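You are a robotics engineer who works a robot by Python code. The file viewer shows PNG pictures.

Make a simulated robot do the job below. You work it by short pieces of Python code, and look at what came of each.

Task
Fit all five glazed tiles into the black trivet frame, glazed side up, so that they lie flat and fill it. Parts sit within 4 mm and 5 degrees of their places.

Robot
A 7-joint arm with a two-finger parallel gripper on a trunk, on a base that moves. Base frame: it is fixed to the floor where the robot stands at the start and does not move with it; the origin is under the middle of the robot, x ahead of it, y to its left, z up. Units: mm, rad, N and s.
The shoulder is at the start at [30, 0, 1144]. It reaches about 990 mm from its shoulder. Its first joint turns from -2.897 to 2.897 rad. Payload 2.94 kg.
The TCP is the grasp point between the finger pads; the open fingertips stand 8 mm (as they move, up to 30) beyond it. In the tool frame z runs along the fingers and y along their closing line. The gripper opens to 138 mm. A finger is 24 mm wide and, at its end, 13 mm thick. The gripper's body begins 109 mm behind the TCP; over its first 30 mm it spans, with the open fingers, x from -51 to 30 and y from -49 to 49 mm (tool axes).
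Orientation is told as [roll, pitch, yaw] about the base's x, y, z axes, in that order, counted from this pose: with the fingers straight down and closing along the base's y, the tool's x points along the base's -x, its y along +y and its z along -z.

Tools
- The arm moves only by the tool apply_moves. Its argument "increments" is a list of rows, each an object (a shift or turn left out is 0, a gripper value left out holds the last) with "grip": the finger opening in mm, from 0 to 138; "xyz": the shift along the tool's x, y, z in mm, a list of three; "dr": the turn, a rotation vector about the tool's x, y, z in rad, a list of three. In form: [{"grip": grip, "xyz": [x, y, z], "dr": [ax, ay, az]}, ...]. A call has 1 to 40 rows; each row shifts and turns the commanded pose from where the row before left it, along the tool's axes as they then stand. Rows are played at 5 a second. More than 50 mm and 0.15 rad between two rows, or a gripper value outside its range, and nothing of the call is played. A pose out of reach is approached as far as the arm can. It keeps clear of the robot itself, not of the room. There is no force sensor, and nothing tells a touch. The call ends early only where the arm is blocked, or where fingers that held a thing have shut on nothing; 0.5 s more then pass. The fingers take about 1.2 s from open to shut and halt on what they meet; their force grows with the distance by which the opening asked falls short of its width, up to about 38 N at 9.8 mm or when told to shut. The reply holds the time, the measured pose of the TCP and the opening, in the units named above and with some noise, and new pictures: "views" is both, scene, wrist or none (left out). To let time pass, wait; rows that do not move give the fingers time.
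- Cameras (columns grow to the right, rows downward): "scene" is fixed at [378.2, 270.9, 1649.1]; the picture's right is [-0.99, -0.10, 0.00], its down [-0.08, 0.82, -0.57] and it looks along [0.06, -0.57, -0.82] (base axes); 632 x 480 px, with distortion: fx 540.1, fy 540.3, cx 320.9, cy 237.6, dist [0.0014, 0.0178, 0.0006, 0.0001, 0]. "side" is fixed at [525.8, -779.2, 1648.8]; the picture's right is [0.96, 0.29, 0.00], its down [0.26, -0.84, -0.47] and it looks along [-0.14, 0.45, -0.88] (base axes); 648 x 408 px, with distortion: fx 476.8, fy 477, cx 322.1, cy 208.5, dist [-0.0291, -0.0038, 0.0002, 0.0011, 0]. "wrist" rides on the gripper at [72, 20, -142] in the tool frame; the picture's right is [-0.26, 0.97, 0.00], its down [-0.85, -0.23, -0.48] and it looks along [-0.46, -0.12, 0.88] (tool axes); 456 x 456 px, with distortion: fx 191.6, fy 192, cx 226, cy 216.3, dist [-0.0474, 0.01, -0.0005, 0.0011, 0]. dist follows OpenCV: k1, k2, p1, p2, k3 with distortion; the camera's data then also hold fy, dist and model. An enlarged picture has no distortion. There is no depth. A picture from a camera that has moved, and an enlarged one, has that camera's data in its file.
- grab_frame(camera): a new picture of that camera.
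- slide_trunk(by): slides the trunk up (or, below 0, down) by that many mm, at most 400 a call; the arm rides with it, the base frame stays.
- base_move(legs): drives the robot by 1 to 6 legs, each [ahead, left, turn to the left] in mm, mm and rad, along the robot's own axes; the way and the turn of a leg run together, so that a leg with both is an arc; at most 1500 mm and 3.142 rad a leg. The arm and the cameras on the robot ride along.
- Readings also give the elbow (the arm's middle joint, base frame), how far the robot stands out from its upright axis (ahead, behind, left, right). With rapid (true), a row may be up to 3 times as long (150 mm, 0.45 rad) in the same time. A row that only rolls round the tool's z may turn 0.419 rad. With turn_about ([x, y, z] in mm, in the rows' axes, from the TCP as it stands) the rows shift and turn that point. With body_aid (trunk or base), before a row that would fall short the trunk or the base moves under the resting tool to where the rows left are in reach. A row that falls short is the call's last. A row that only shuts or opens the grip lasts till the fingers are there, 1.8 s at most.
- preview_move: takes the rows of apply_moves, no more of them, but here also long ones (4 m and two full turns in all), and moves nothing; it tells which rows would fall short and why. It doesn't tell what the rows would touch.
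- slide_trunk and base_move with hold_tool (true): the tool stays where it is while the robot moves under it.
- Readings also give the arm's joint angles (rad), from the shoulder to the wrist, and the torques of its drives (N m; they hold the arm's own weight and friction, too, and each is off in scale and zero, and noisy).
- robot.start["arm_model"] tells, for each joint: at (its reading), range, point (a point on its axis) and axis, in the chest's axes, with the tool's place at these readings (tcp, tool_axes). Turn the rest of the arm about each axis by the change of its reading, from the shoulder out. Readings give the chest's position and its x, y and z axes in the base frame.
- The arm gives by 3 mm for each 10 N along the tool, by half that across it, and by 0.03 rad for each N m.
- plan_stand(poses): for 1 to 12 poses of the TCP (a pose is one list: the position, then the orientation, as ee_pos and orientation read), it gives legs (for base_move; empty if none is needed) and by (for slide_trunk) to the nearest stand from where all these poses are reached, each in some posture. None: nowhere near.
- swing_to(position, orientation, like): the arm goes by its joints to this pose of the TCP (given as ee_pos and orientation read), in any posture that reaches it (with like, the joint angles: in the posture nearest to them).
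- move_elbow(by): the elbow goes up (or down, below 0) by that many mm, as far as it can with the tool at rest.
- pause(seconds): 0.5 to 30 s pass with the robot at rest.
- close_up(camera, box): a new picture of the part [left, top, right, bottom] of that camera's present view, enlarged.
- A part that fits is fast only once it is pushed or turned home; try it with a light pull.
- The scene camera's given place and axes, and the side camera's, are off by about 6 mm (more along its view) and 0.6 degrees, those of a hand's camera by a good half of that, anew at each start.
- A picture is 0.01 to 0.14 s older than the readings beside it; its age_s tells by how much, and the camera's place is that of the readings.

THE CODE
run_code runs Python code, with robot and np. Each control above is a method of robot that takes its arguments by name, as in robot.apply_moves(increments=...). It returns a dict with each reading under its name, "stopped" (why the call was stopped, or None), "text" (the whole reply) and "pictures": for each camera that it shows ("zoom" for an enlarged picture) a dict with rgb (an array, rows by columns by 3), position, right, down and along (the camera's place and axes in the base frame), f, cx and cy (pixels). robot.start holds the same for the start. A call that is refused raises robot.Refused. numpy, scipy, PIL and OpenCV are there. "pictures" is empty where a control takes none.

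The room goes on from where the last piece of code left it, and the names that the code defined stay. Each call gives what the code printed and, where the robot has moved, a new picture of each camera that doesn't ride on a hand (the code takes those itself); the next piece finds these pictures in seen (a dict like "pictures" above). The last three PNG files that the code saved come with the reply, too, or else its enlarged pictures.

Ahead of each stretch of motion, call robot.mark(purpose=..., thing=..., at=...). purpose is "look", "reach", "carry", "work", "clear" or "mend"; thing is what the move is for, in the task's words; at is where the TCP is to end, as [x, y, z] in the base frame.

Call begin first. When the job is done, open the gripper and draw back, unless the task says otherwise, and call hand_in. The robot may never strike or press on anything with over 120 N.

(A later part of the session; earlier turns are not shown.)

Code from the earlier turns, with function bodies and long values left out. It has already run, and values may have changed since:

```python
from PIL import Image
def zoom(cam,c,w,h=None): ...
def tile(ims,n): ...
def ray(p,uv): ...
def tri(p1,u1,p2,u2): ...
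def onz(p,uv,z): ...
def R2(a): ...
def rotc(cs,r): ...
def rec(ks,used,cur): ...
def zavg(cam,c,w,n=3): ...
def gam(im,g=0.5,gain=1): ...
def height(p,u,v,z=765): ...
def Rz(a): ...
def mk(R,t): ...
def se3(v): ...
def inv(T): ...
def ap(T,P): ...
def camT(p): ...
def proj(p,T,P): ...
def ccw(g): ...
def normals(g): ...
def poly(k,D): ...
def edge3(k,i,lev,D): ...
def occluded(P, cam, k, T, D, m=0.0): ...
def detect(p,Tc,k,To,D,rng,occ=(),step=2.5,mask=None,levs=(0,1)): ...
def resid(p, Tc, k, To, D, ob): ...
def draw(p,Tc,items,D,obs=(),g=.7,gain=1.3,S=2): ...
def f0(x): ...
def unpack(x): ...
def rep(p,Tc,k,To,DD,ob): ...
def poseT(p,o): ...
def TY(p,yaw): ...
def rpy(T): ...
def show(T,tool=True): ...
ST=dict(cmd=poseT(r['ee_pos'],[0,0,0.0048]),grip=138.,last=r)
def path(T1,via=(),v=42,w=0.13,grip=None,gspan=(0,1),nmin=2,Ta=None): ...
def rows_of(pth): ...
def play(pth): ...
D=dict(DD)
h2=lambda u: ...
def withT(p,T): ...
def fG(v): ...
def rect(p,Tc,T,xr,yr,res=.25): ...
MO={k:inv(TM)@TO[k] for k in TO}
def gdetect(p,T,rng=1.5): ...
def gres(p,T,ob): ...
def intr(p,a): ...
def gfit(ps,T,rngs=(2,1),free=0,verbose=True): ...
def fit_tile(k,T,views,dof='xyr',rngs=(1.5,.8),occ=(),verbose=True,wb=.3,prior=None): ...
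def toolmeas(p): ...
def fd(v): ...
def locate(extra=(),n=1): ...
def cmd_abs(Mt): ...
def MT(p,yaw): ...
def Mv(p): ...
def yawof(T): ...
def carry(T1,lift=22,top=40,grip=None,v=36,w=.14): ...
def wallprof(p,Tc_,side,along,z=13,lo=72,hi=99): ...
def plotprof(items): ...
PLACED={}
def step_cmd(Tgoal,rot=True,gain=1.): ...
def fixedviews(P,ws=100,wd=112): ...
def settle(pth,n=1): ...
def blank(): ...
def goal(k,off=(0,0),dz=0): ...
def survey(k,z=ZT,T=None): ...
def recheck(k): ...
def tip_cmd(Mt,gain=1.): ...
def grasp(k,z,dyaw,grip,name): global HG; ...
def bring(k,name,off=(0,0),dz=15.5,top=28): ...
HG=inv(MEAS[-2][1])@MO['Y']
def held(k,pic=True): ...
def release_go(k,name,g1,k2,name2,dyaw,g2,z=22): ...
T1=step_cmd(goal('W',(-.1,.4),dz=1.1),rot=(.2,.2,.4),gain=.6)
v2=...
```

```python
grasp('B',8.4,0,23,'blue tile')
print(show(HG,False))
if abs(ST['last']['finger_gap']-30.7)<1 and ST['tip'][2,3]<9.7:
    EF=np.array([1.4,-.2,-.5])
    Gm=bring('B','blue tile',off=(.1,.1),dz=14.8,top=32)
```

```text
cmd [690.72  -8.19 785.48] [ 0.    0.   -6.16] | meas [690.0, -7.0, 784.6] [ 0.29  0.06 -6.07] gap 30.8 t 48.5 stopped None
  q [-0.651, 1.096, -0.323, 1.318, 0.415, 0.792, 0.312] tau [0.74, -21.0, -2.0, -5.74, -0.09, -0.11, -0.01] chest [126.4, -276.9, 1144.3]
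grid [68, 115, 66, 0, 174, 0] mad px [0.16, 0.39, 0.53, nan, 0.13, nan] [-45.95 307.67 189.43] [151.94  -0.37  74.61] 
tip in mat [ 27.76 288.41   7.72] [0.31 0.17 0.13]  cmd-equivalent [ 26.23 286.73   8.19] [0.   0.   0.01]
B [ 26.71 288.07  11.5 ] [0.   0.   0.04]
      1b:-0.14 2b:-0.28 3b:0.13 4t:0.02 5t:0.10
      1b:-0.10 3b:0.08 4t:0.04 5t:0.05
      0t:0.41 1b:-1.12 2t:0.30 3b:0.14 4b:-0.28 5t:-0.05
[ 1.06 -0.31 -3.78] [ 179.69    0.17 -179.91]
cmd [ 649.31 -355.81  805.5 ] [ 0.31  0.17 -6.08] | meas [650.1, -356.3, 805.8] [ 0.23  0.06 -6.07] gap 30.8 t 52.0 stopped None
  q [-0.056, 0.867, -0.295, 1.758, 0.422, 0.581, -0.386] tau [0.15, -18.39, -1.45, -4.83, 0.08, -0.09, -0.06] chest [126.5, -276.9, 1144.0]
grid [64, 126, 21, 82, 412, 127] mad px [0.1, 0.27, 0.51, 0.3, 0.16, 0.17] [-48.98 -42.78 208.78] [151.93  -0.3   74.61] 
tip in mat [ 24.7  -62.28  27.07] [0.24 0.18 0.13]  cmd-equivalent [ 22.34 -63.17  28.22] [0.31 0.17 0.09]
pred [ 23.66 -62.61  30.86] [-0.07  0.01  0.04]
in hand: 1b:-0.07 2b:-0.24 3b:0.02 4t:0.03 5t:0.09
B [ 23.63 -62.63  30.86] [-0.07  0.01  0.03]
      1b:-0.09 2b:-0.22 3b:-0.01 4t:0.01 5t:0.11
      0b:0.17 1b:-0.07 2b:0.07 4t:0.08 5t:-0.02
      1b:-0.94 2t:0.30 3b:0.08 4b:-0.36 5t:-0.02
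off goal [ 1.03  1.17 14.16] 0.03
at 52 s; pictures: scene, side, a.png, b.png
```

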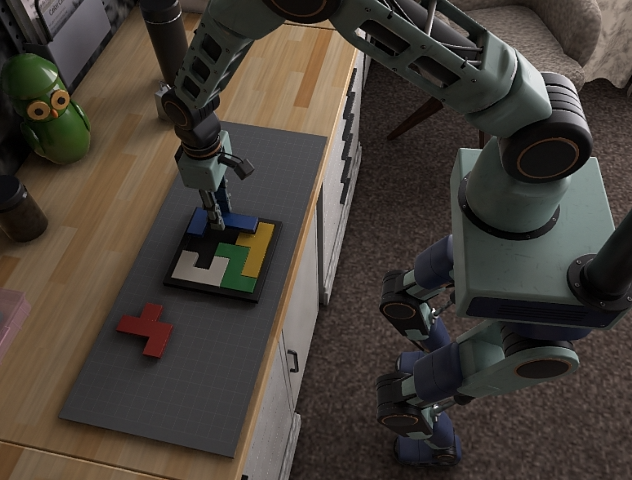

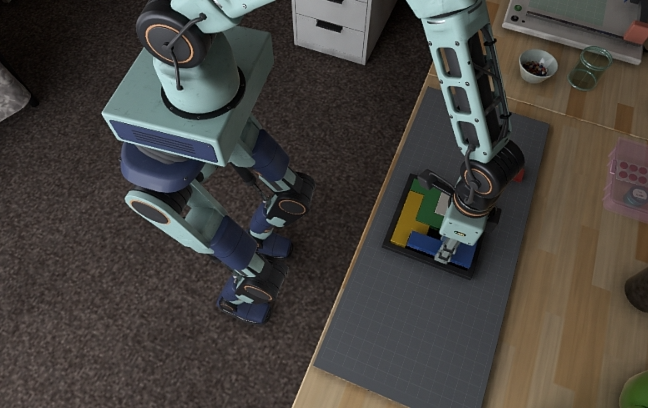

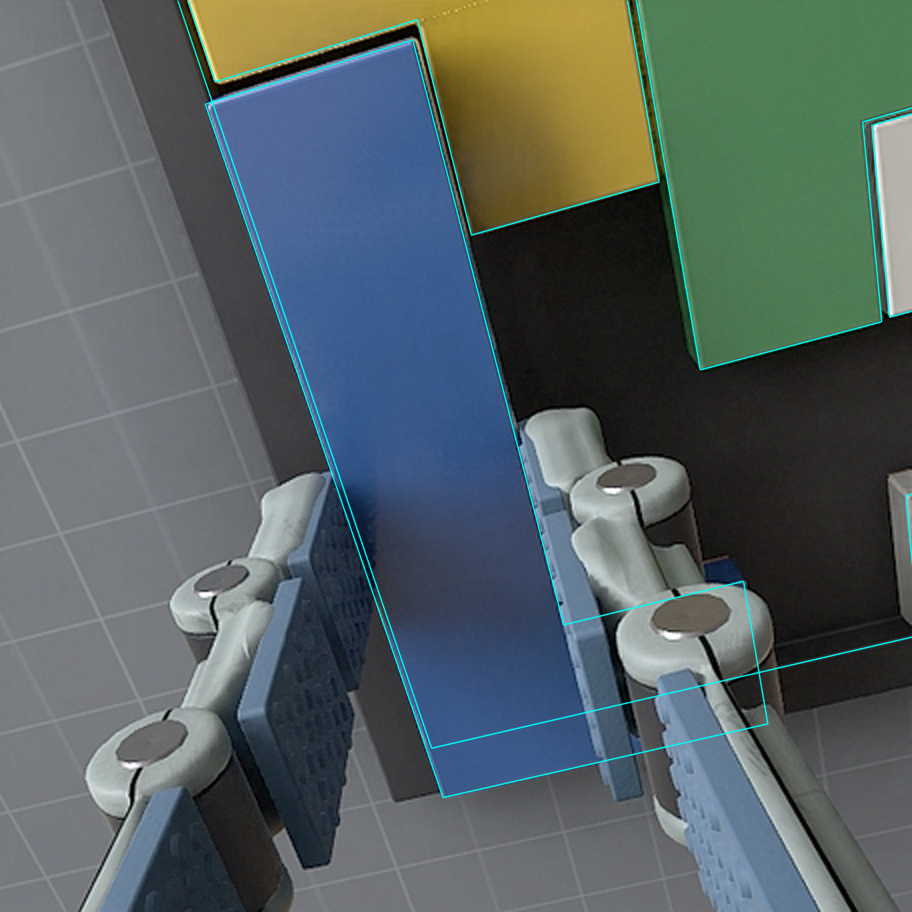

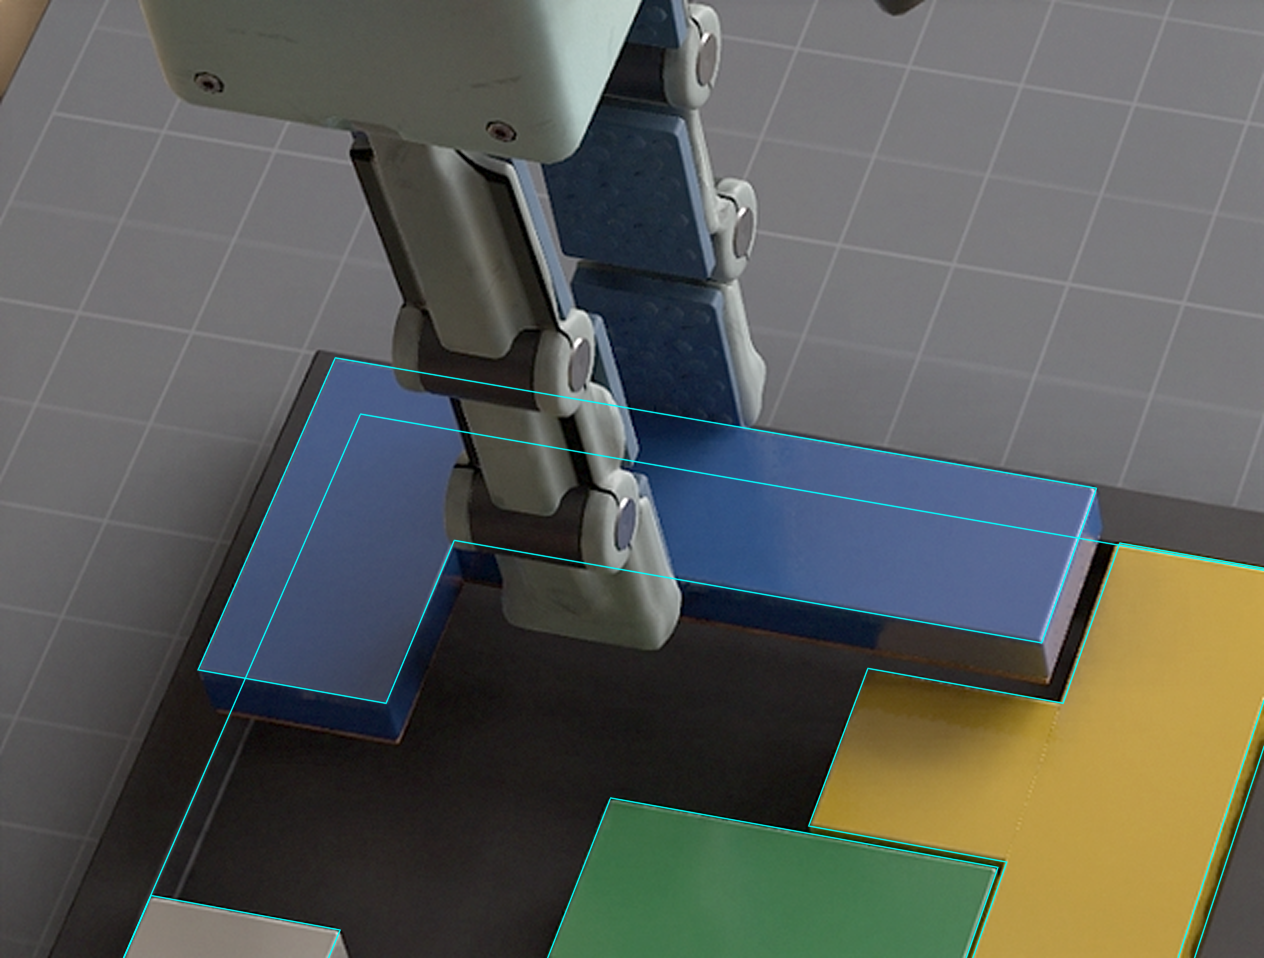

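```python
T1=step_cmd(goal('B',(.15,.1),dz=10.0),rot=False,gain=.75)
r=play(settle(path(T1,v=3),2));Gm=held('B',pic=False)
e=Gm[:3,3]-goal('B')[:3,3]
if abs(e[0])<.6 and -.6<e[1]<1 and abs(yawof(Gm))<.3:
    T1=step_cmd(goal('B',(.15,-.1),dz=1.8),rot=False,gain=.6)
    r=play(settle(path(T1,v=3),2));Gm=held('B',pic=False)
```

```text
step [-0.66 -0.8  -4.16] [ 0. -0. -0.]
cmd [ 648.57 -356.54  801.35] [ 0.31  0.17 -6.08] | meas [650.6, -356.7, 800.8] [ 0.23  0.06 -6.07] gap 30.8 t 52.9 stopped None
  q [-0.051, 0.874, -0.291, 1.759, 0.424, 0.574, -0.389] tau [0.57, -18.12, -1.26, -5.26, 0.03, -0.05, -0.07] chest [126.6, -276.9, 1144.0]
grid [57, 118, 20, 73, 403, 128] mad px [0.09, 0.3, 0.46, 0.32, 0.16, 0.17] [-49.83 -43.56 205.13] [151.93  -0.29  74.6 ] 
tip in mat [ 23.83 -63.09  23.42] [0.23 0.19 0.12]  cmd-equivalent [ 21.68 -63.97  24.06] [0.31 0.17 0.09]
pred [ 22.78 -63.42  27.21] [-0.08  0.02  0.03]
in hand: 1b:-0.08 2b:-0.23 3b:0.93 4t:0.03 5t:0.12
B [ 22.74 -63.45  27.21] [-0.08  0.02  0.01]
      1b:-0.11 2b:-0.21 3b:-0.05 4t:0.00 5t:0.15
      0b:0.07 1b:-0.12 2b:0.02 4t:0.12 5t:0.00
      1b:-0.91 2t:0.30 3b:0.58 4b:-0.37 5t:-0.04
off goal [ 0.14  0.35 10.51] 0.01
step [ 0.01 -0.27 -8.71] [ 0. -0. -0.]
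cmd [ 648.55 -356.81  792.64] [ 0.31  0.17 -6.08] | meas [647.7, -357.0, 792.5] [ 0.23  0.06 -6.07] gap 30.8 t 54.6 stopped None
  q [-0.044, 0.89, -0.281, 1.759, 0.429, 0.555, -0.396] tau [0.24, -17.99, -1.1, -4.11, 0.01, 0.11, -0.09] chest [126.6, -276.9, 1144.0]
grid [46, 113, 19, 56, 394, 131] mad px [0.07, 0.27, 0.58, 0.44, 0.18, 0.14] [-51.18 -44.05 196.18] [151.89  -0.3   74.57] 
tip in mat [ 22.63 -63.64  14.54] [0.22 0.14 0.09]  cmd-equivalent [ 21.69 -64.24  15.36] [0.31 0.17 0.09]
pred [ 21.58 -63.97  18.32] [-0.09 -0.03  0.  ]
in hand: 1b:-0.08 2b:-0.25 3b:0.08 4t:0.04 5t:0.12
B [ 21.52 -64.02  18.32] [-0.09 -0.03 -0.02]
      1b:-0.12 2b:-0.21 3b:0.02 4t:-0.00 5t:0.16
      1b:-0.06 2b:0.11 4t:0.05 5t:-0.03
      1b:-0.87 2t:0.29 3b:0.11 4b:-0.87 5t:-0.01
off goal [-1.08 -0.22  1.62] -0.02
at 55 s; pictures: scene, side, a.png
```

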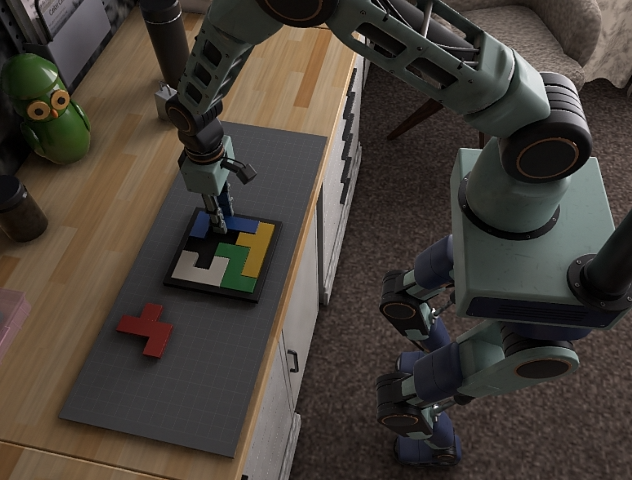

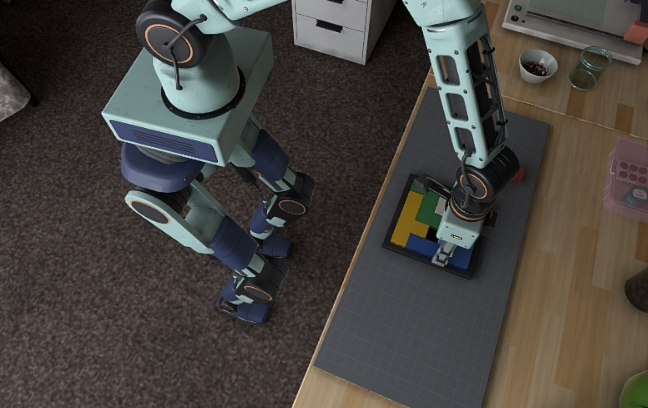

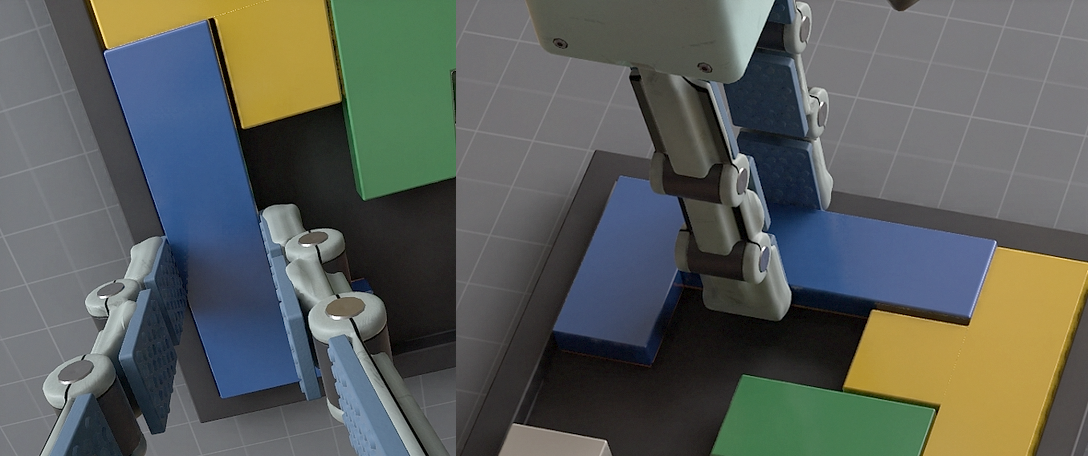

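```python
T1=step_cmd(goal('B',(.2,-.25),dz=1.7),rot=False,gain=1)
r=play(settle(path(T1,v=3),2));Gm=held('B',pic=False)
e=Gm[:3,3]-goal('B')[:3,3]
if e[0]>-.55 and e[1]<.5:
    release_go('B','blue tile',41,'R','red tile',0,75)
    for k in PLACED: v2=recheck(k)
    Image.fromarray(draw(*v2[1],list(PLACED.items())+[('Fi',MO['F'])],D)).save('c.png')
```

```text
step [ 1.28 -0.03  0.08] [0. 0. 0.]
cmd [ 649.82 -356.98  792.72] [ 0.31  0.17 -6.08] | meas [649.3, -357.3, 791.3] [ 0.23  0.06 -6.07] gap 30.8 t 55.5 stopped None
  q [-0.044, 0.894, -0.283, 1.754, 0.428, 0.557, -0.394] tau [0.4, -18.27, -1.38, -5.15, 0.06, -0.1, -0.07] chest [126.5, -276.9, 1144.0]
grid [48, 111, 18, 57, 391, 131] mad px [0.06, 0.3, 0.46, 0.46, 0.17, 0.12] [-50.23 -43.78 195.91] [151.91  -0.27  74.58] 
tip in mat [ 23.46 -63.43  14.23] [0.2  0.17 0.1 ]  cmd-equivalent [ 22.97 -64.27  15.44] [0.31 0.17 0.09]
pred [ 22.42 -63.75  18.01] [-0.11  0.    0.01]
in hand: 1b:-0.09 2b:-0.25 3b:0.97 4t:0.05 5t:0.11
B [ 22.37 -63.81  18.01] [-0.11  0.   -0.01]
      1b:-0.12 2b:-0.21 4t:0.00 5t:0.15
      0b:0.23 1b:-0.05 2b:0.09 4t:0.05 5t:-0.01
      1b:-0.91 2t:0.34 3b:0.82 4b:-0.77 5t:-0.02
off goal [-0.23 -0.01  1.31] -0.01
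cmd [ 649.82 -356.98  792.72] [ 0.31  0.17 -6.08] | meas [650.3, -358.2, 792.1] [ 0.63  0.11 -6.19] gap 41.6 t 56.1 stopped None
  q [-0.031, 0.894, -0.276, 1.751, 0.431, 0.562, -0.403] tau [0.11, -17.57, -0.84, -4.79, 0.05, -0.12, -0.07] chest [126.4, -276.8, 1144.1]
cmd [ 741.52 -132.1   799.29] [ 0.    0.   -6.16] | meas [741.4, -131.1, 798.9] [-0.11  0.11 -6.07] gap 74.3 t 58.9 stopped None
  q [-0.442, 1.08, -0.342, 1.302, 0.414, 0.831, 0.098] tau [0.5, -21.26, -1.52, -5.8, 0.1, -0.13, -0.11] chest [126.5, -274.7, 1144.9]
grid [93, 36, 115, 101, 157, 91] mad px [0.2, 0.14, 0.15, 0.25, 0.08, 0.46] [ 16.53 191.69 203.71] [151.95  -0.01  74.57] 
tip in mat [ 89.89 171.28  21.98] [-0.04  0.28  0.09]  cmd-equivalent [ 90.06 169.    22.  ] [0.   0.   0.01]
R [ 90.21 168.95  11.5 ] [0.   0.   0.05]
      0t:0.11 1t:-0.01 2t:0.06 3t:0.01 4t:0.23 5b:-0.05 6t:0.05 7b:-0.04 8t:-0.01 9t:0.03
      0t:0.26 3t:-0.01 5b:0.11 6t:0.19 7b:0.17 8t:-0.03 9t:-0.01
      0b:0.29 1t:-0.02 2t:0.29 3t:-0.06 4t:0.45 5b:-0.72 6b:0.29 7b:-0.88 8b:0.48
G [-31.84  33.04  16.7 ] [ 0.    0.   90.02]
      0b:-0.32 1t:0.02 3t:0.01 4t:0.01 6t:0.01
      0t:0.02 3b:-0.08 4t:0.08 5t:-0.08 6t:-0.03 7t:0.05
off goal G [-0.04  0.84] 0.02
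Y [-47.98 -30.95  16.7 ] [ 0.    0.   -0.42]
      0t:-0.01 1t:-0.06 3t:0.23 5b:-0.67 6t:0.12 7t:0.75
      1t:-0.05 2t:0.09 3t:0.08 4t:-0.04 5t:0.19 6b:-0.27 7t:0.56
off goal Y [-0.18  0.85] -0.42
W [31.68 65.12 16.7 ] [  0.     0.   -89.95]
      0t:-0.03 1t:0.11 2b:0.14 3t:0.05 4t:-0.05 7t:0.05
      0t:0.17 1b:0.27 2b:-0.93 3b:0.32 4t:0.03 5t:0.08
off goal W [-0.52  0.92] 0.05
B [ 22.4  -63.55  16.7 ] [ 0.    0.   -0.16]
      0b:0.12 1b:-0.05 2b:0.05 4t:0.10 5t:-0.02
      0t:0.21 1b:-0.66 2t:0.07 4b:-0.97 5t:0.01
off goal B [-0.2   0.25] -0.16
at 59 s; pictures: scene, side, a.png, b.png, c.png
```

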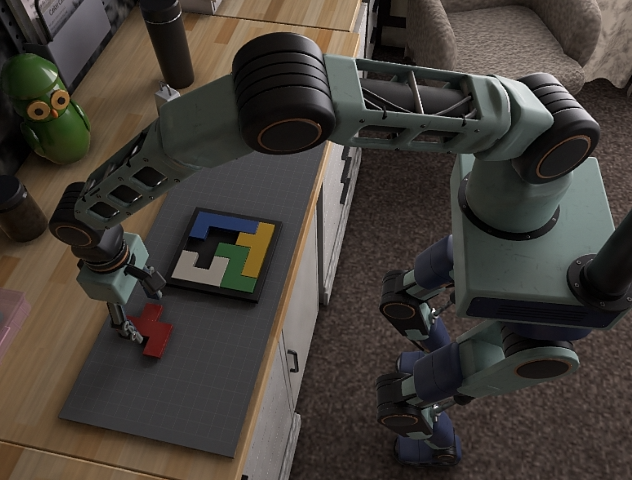

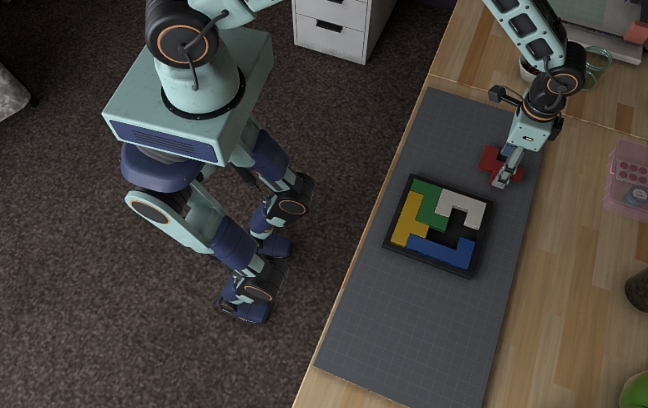

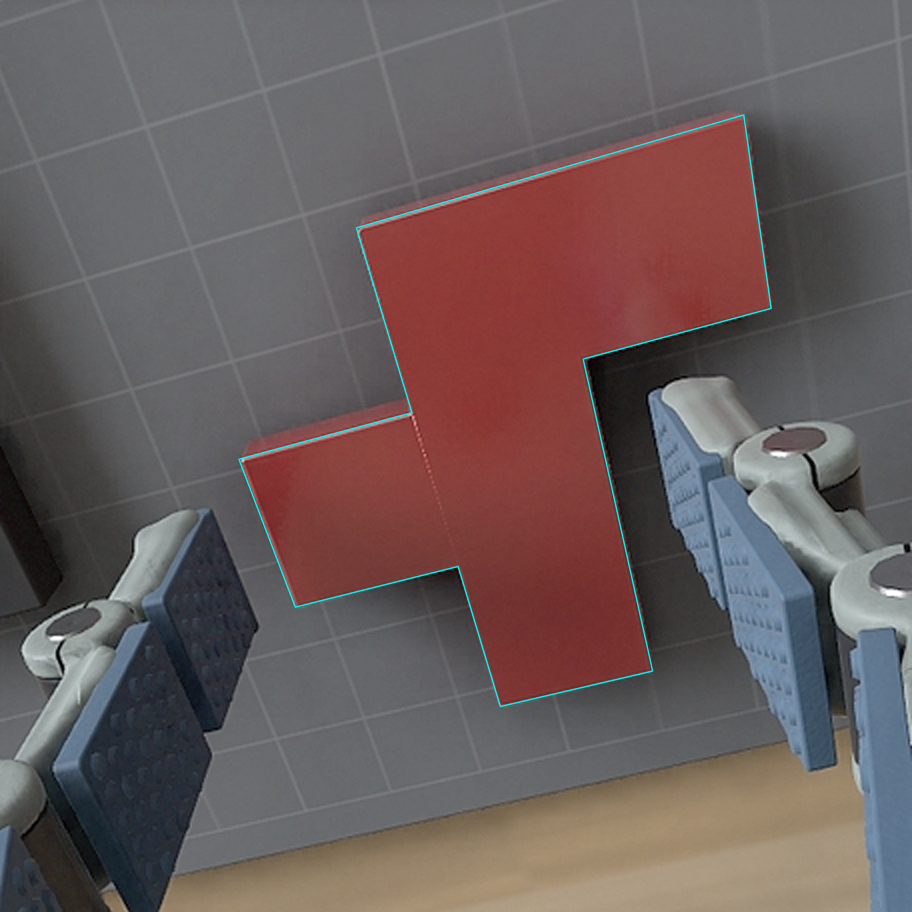

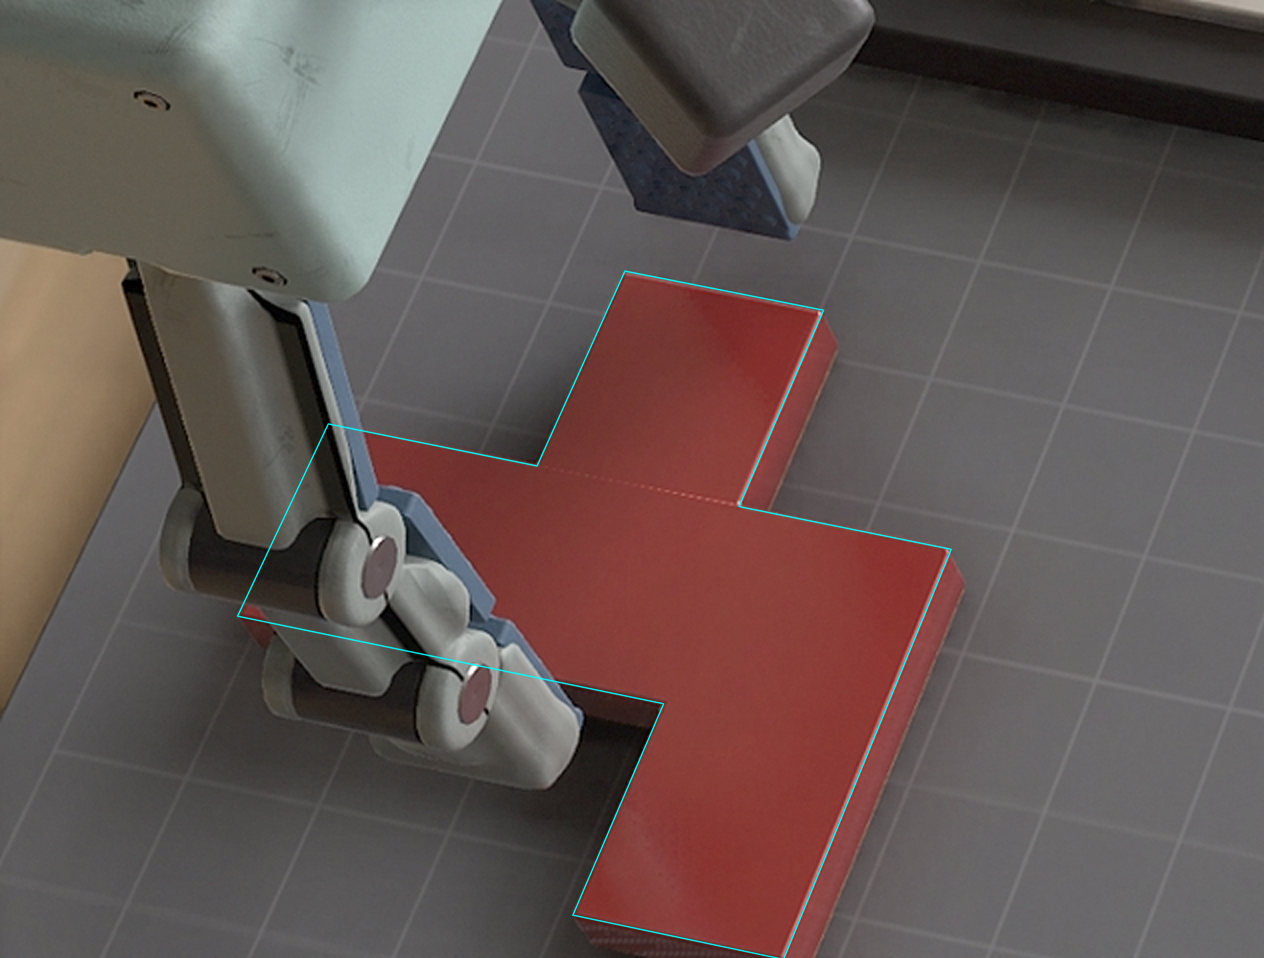

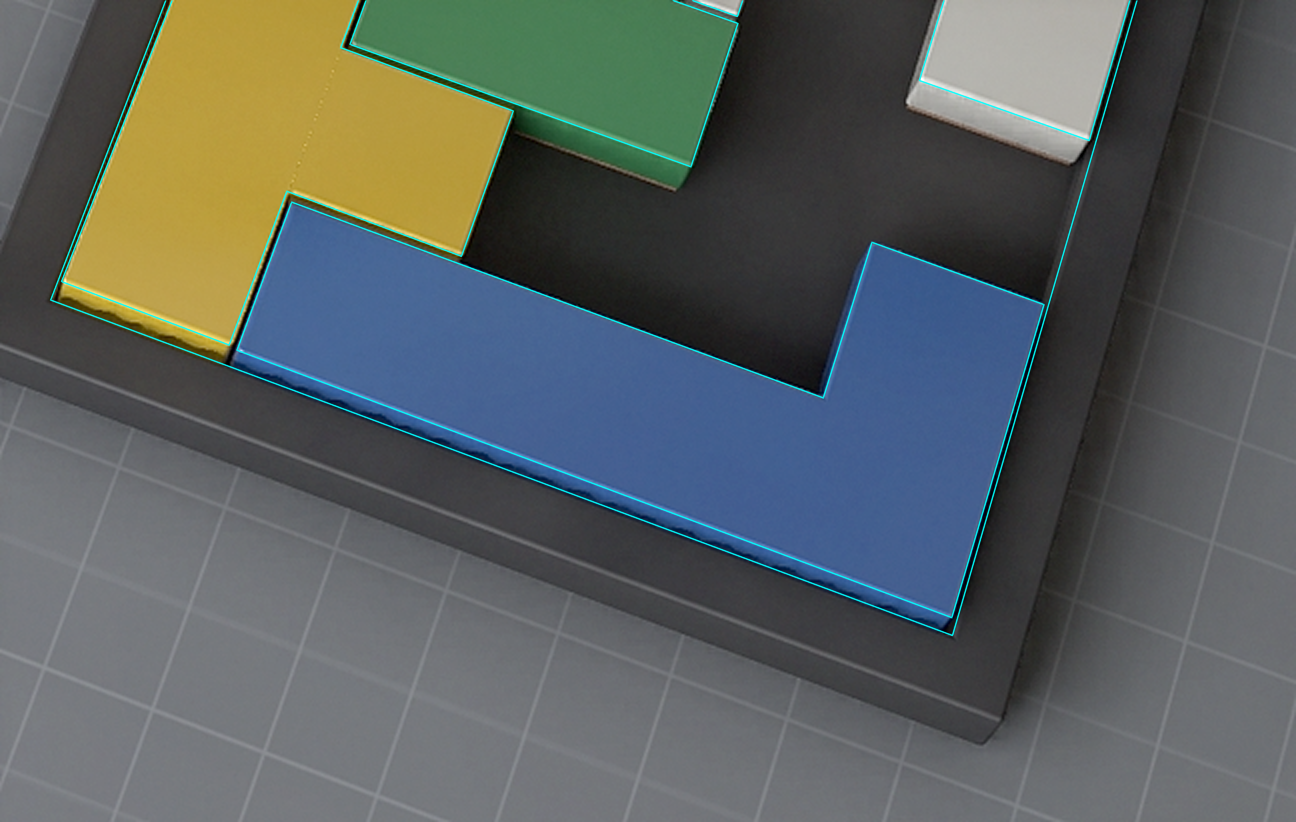

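```python
grasp('R',7.9,0,55,'red tile')
print(show(HG,False))
if abs(ST['last']['finger_gap']-62.8)<1 and ST['tip'][2,3]<8.5:
    EF=np.array([.9,0,-.7])
    Gm=bring('R','red tile',off=(-.28,.55),dz=15.5,top=34)
```

```text
cmd [ 741.6  -134.1   785.21] [ 0.    0.   -6.12] | meas [741.7, -133.0, 783.7] [ 0.17  0.   -6.02] gap 62.8 t 60.7 stopped None
  q [-0.428, 1.108, -0.332, 1.292, 0.419, 0.808, 0.089] tau [0.57, -20.47, -2.22, -5.91, -0.22, 0.1, 0.01] chest [126.3, -274.8, 1144.9]
grid [74, 35, 99, 104, 137, 99] mad px [0.15, 0.09, 0.37, 0.19, 0.07, 0.4] [ 18.11 188.14 189.1 ] [151.84  -0.28  74.62] 
tip in mat [ 92.05 168.54   7.51] [0.2  0.1  0.14]  cmd-equivalent [ 90.35 167.02   7.92] [0.   0.   0.05]
R [ 90.2  168.19  11.5 ] [0.   0.   0.01]
      0t:0.17 1t:-0.02 2t:0.00 3t:0.02 4t:0.25 5b:0.00 6t:0.04 7b:0.02 8t:-0.06 9t:0.03
      0t:0.28 1t:-0.05 3t:0.01 5b:0.12 6t:0.18 7b:0.21 8t:-0.09 9t:0.01
      0b:0.33 1t:-0.02 2t:0.31 3t:-0.05 4t:0.46 5b:-0.77 6b:0.28 7b:-0.89 8b:0.06
[ 1.86 -0.33 -3.99] [ 179.8     0.1  -179.87]
cmd [ 680.61 -292.83  806.2 ] [ 0.2   0.1  83.96] | meas [681.9, -294.2, 805.5] [ 0.34 -0.06 83.88] gap 62.8 t 64.8 stopped None
  q [0.058, 0.883, 0.019, 1.656, -0.021, 0.606, -1.487] tau [0.52, -19.23, 0.74, -5.55, 0.04, 0.08, -0.03] chest [127.5, -275.4, 1144.7]
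grid [23, 94, 53, 36, 44, 70] mad px [0.09, 0.2, 0.14, 0.38, 0.05, 0.14] [ 29.15 -72.2  209.02] [151.71  -0.42 164.64] 
tip in mat [48.41  2.25 27.61] [ 0.3  -0.06 90.16]  cmd-equivalent [46.67  2.6  28.91] [ 0.2   0.1  90.13]
pred [48.77  0.39 31.59] [ 0.1  -0.16 90.03]
in hand: 0t:0.06 1t:-0.09 2t:0.24 3t:-0.00 4t:0.54 5b:0.10 6t:0.07 7b:0.13 8t:-0.30 9t:-0.07
R [48.77  0.29 31.59] [ 0.1  -0.16 90.04]
      0t:0.07 1t:-0.01 2t:0.23 3t:0.09 4t:0.54 5b:0.01 6t:0.07 7b:0.05 8t:-0.30 9t:0.01
      0t:0.23 1b:0.60 2b:0.42 4b:0.41 5t:0.12 6t:0.20 7t:0.19 8t:-0.29 9b:0.54
      0t:-0.32 1t:0.04 2b:-0.55 3t:0.17 4b:0.31 5b:0.21 6t:0.13 7b:0.28 8t:-0.30 9t:0.04
off goal [ 0.57  0.09 14.89] 0.04
at 65 s; pictures: scene, side, a.png, b.png
```

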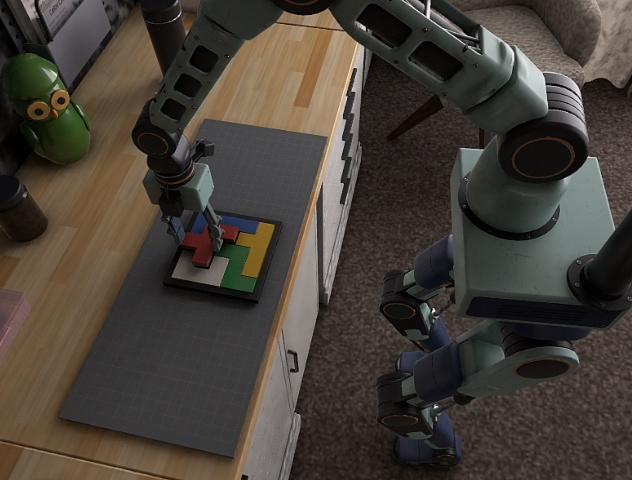

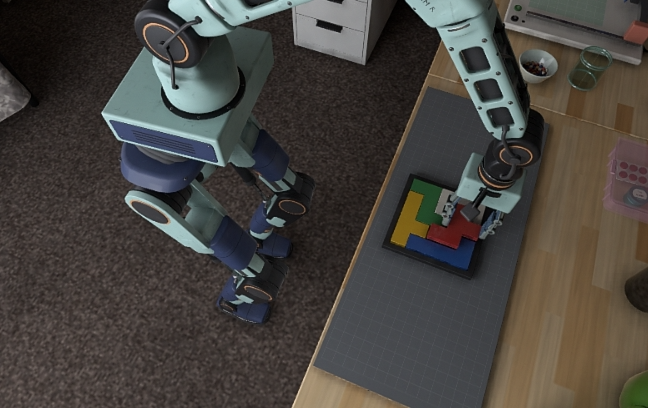

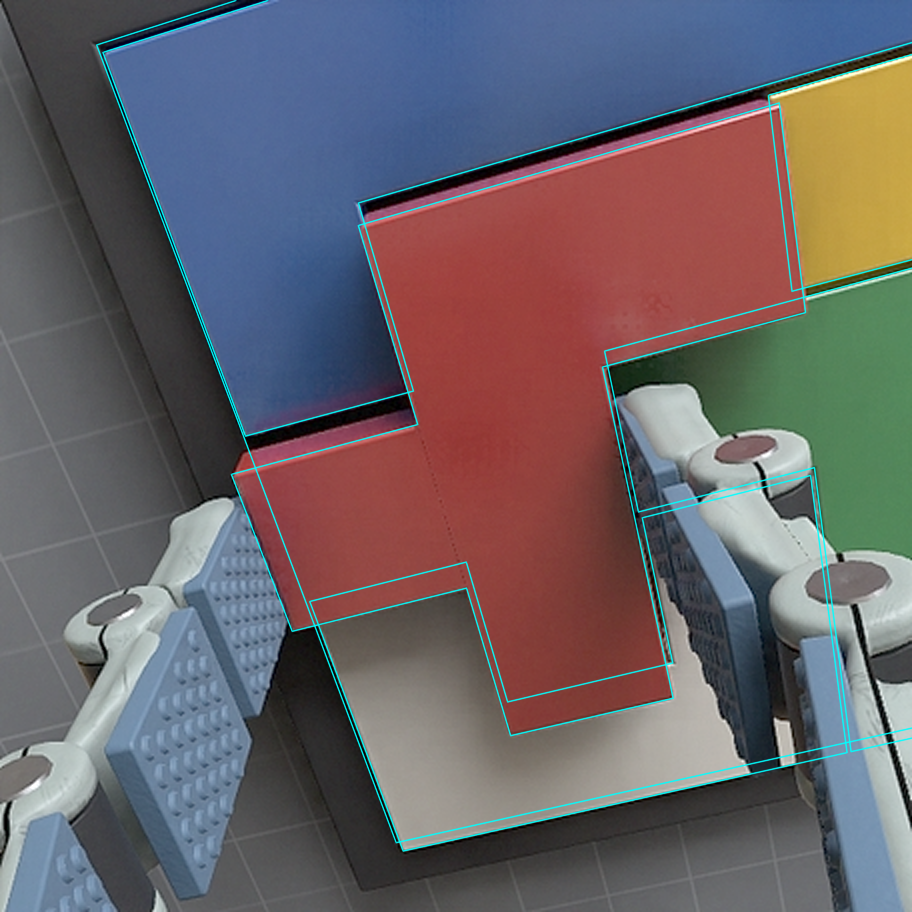

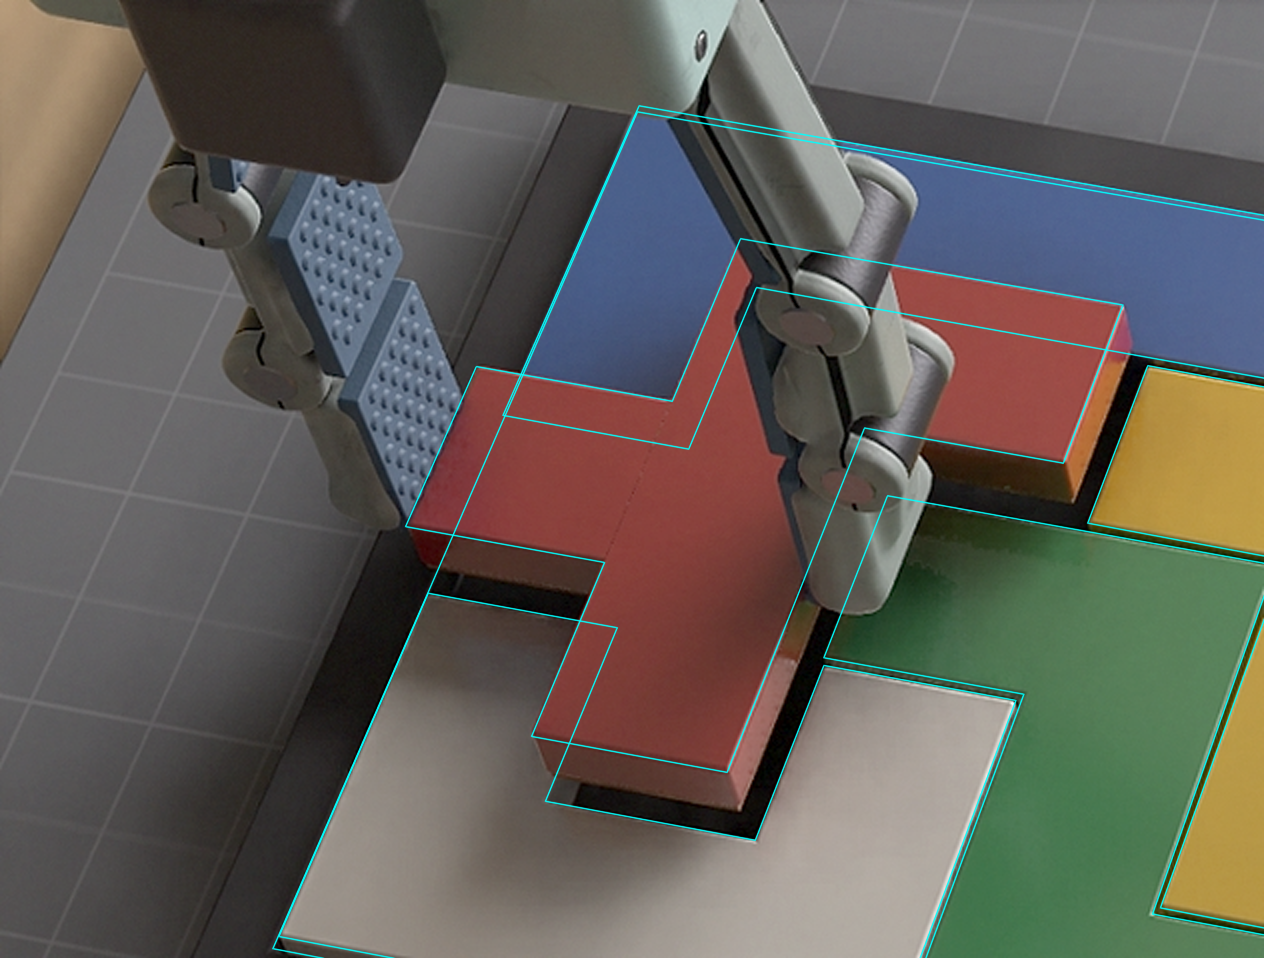

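```python
T1=step_cmd(goal('R',(-.28,.55),dz=10.2),rot=False,gain=.8)
r=play(settle(path(T1,via=[[*T1[:2,3],ST['cmd'][2,3]-1]],v=2),2));Gm=held('R',pic=False)
```

```text
step [-0.68  0.37 -4.69] [-0. -0. -0.]
cmd [ 679.97 -292.39  801.51] [ 0.2   0.1  83.96] | meas [680.3, -293.2, 800.5] [ 0.34 -0.06 83.88] gap 62.8 t 66.0 stopped None
  q [0.054, 0.892, 0.019, 1.656, -0.021, 0.597, -1.484] tau [0.53, -18.92, 1.1, -5.2, 0.01, -0.01, -0.02] chest [127.6, -275.4, 1144.7]
grid [19, 95, 47, 35, 47, 72] mad px [0.05, 0.2, 0.13, 0.33, 0.04, 0.15] [ 28.64 -70.87 204.87] [151.71  -0.41 164.6 ] 
tip in mat [48.    3.56 23.46] [ 0.29 -0.06 90.12]  cmd-equivalent [46.    2.97 24.22] [ 0.2   0.1  90.13]
pred [48.35  1.7  27.45] [ 0.09 -0.16 89.99]
in hand: 0t:0.08 1t:-0.09 2t:0.22 3t:0.00 4t:0.54 5b:0.09 6t:0.10 7b:0.11 8t:-0.30 9t:-0.08
R [48.38  1.6  27.45] [ 0.09 -0.16 89.99]
      0t:0.05 1t:-0.01 2t:0.25 3t:0.10 4t:0.58 5b:-0.01 6t:0.07 7b:0.01 8t:-0.33 9t:0.01
      0t:0.18 1b:0.47 2b:0.42 4b:0.40 5t:0.11 6t:0.18 7t:0.17 8t:-0.32 9b:0.44
      1t:0.02 2b:-0.47 3t:0.17 4b:0.31 5b:0.15 6t:0.11 7b:0.21 8t:-0.35 9t:0.03
off goal [ 0.18  1.4  10.75] -0.01
at 66 s; pictures: scene, side, a.png
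```

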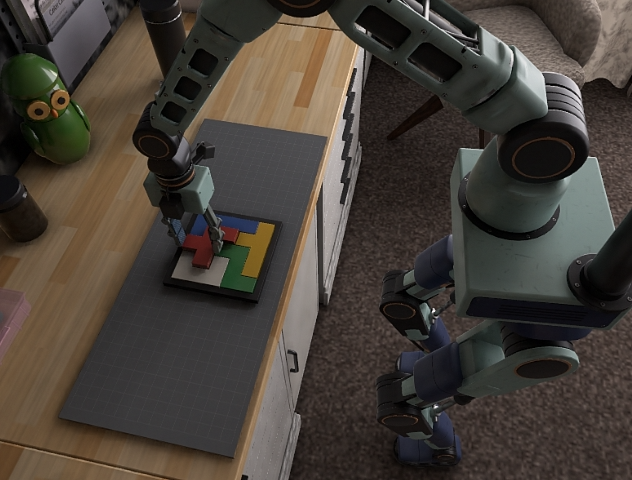

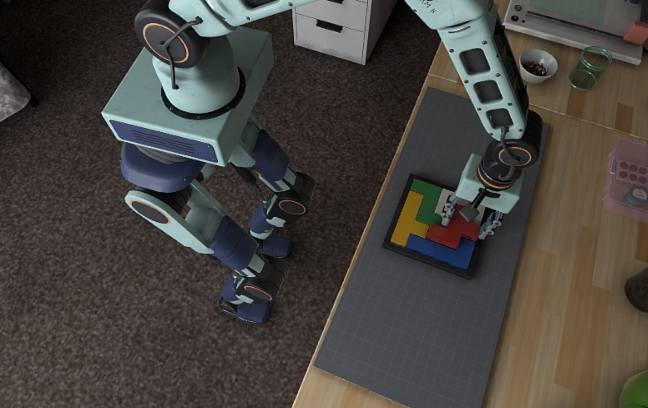

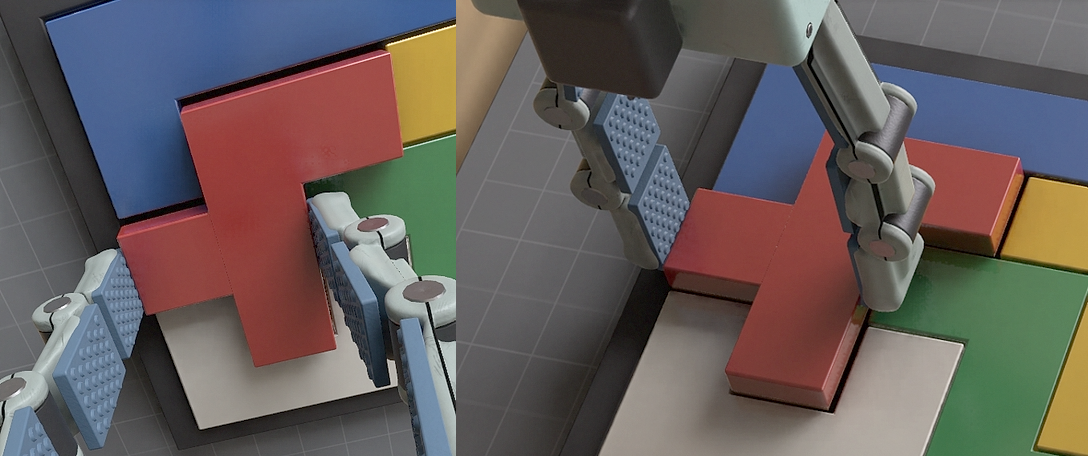

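```python
T1=step_cmd(goal('R',(-.28,.55),dz=4.4),rot=False,gain=.8)
r=play(settle(path(T1,v=3),2));Gm=held('R',pic=False)
```

```text
step [-0.37 -0.68 -6.35] [-0. -0.  0.]
cmd [ 679.53 -293.03  795.16] [ 0.2   0.1  83.96] | meas [680.8, -293.0, 794.3] [ 0.29  0.   83.94] gap 62.8 t 67.3 stopped None
  q [0.056, 0.908, 0.019, 1.648, -0.023, 0.593, -1.485] tau [0.53, -18.08, 1.31, -5.04, -0.03, -0.27, -0.08] chest [127.3, -275.4, 1144.7]
grid [14, 93, 44, 35, 50, 67] mad px [0.07, 0.24, 0.11, 0.33, 0.04, 0.16] [ 29.4  -71.79 198.54] [151.82  -0.57 164.6 ] 
tip in mat [48.17  2.46 17.  ] [ 0.47 -0.   90.12]  cmd-equivalent [45.63  2.29 17.88] [ 0.2   0.1  90.13]
pred [48.53  0.6  20.98] [ 0.27 -0.1  89.98]
in hand: 0t:0.09 1t:-0.09 2t:0.23 3t:0.01 4t:0.45 5b:-1.10 6t:0.20 7b:-0.10 8t:-0.30 9t:-0.10
R [48.62  0.5  20.98] [ 0.27 -0.1  90.01]
      0t:0.02 1t:0.00 2t:0.29 3t:0.12 4t:0.55 6t:0.10 7b:-0.19 8t:-0.38 9t:-0.02
      0t:0.14 2b:-0.85 5t:0.10 6t:0.11 7t:0.18 8t:-0.38
      1t:0.04 2b:-0.54 3t:0.18 4b:0.28 5b:-1.01 6t:0.12 8t:-0.40 9t:0.01
off goal [0.42 0.3  4.28] 0.01
at 67 s; pictures: scene, side, a.png
```

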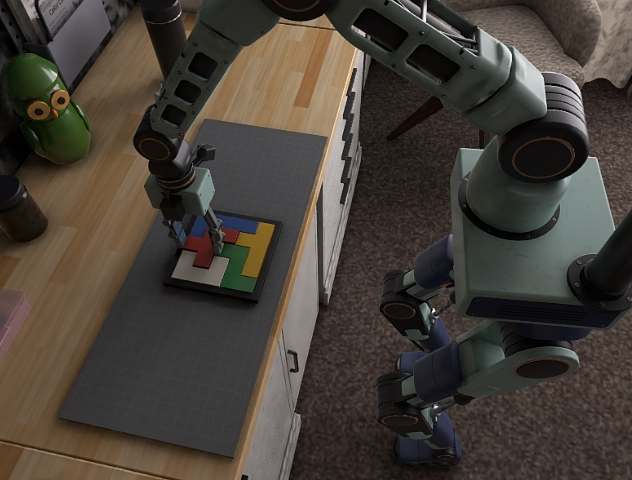

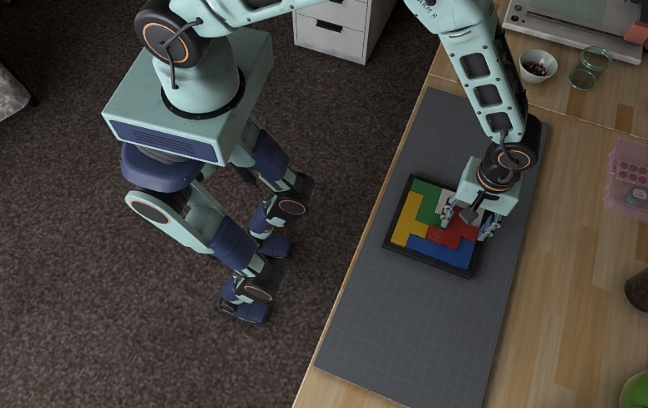

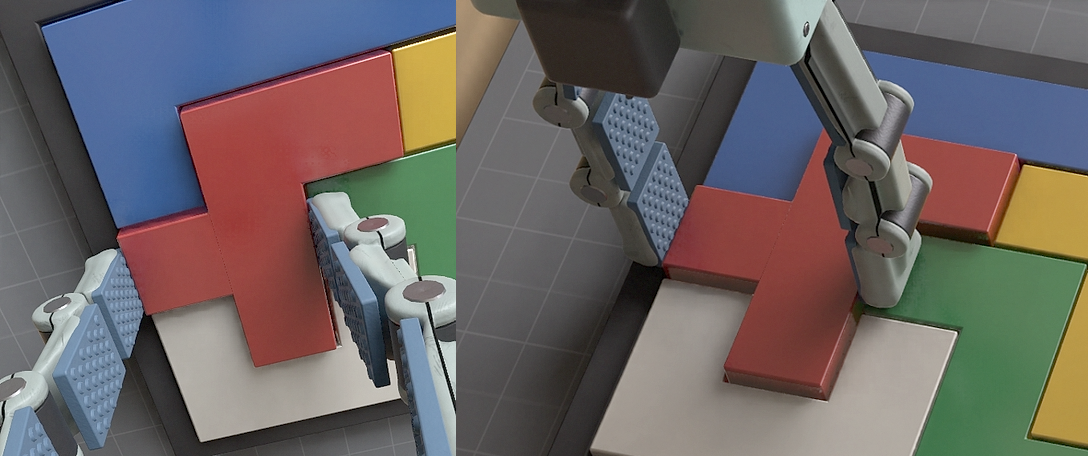

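```python
T1=ST['cmd'].copy();T1[2,3]+=.8
T2=T1.copy();T2[2,3]+=.7
robot.mark(purpose='clear',thing='red tile',at=[560,-290,950])
r=play([(T1,72),(T2,None)])
ps,T=locate();vs=[(ps[0],T)]+fixedviews([40,0,17])
PLACED['R']=fit_tile('R',goal('R',(.3,.3)),vs,occ=list(PLACED.items()))
Image.fromarray(draw(*vs[1],[],D)).save('a.png');Image.fromarray(draw(*vs[2],[],D)).save('b.png')
```

```text
cmd [ 679.53 -293.03  796.66] [ 0.2   0.1  83.96] | meas [681.7, -293.0, 796.5] [ 0.29  0.   83.94] gap 72.4 t 68.2 stopped None
  q [0.056, 0.906, 0.019, 1.649, -0.023, 0.593, -1.485] tau [0.14, -18.42, 1.13, -5.62, 0.04, 0.02, -0.03] chest [127.4, -275.4, 1144.7]
grid [15, 93, 43, 35, 49, 64] mad px [0.09, 0.22, 0.12, 0.36, 0.05, 0.1] [ 28.69 -71.96 198.89] [151.82  -0.58 164.6 ] 
tip in mat [47.43  2.28 17.33] [ 0.48  0.   90.12]  cmd-equivalent [45.63  2.29 19.38] [ 0.2   0.1  90.13]
R [48.63  0.51 16.7 ] [ 0.    0.   90.33]
      0t:0.31 1t:-0.02 2t:0.04 3t:0.01 4t:0.06 6t:0.43 8t:-0.14 9t:0.02
      0t:0.38 5t:0.11 6t:0.49 7t:0.05 8t:-0.09
      0t:0.26 1t:-0.00 3t:0.09 6t:0.43 8t:-0.10 9t:0.03
at 68 s; pictures: scene, side, a.png, b.png
```

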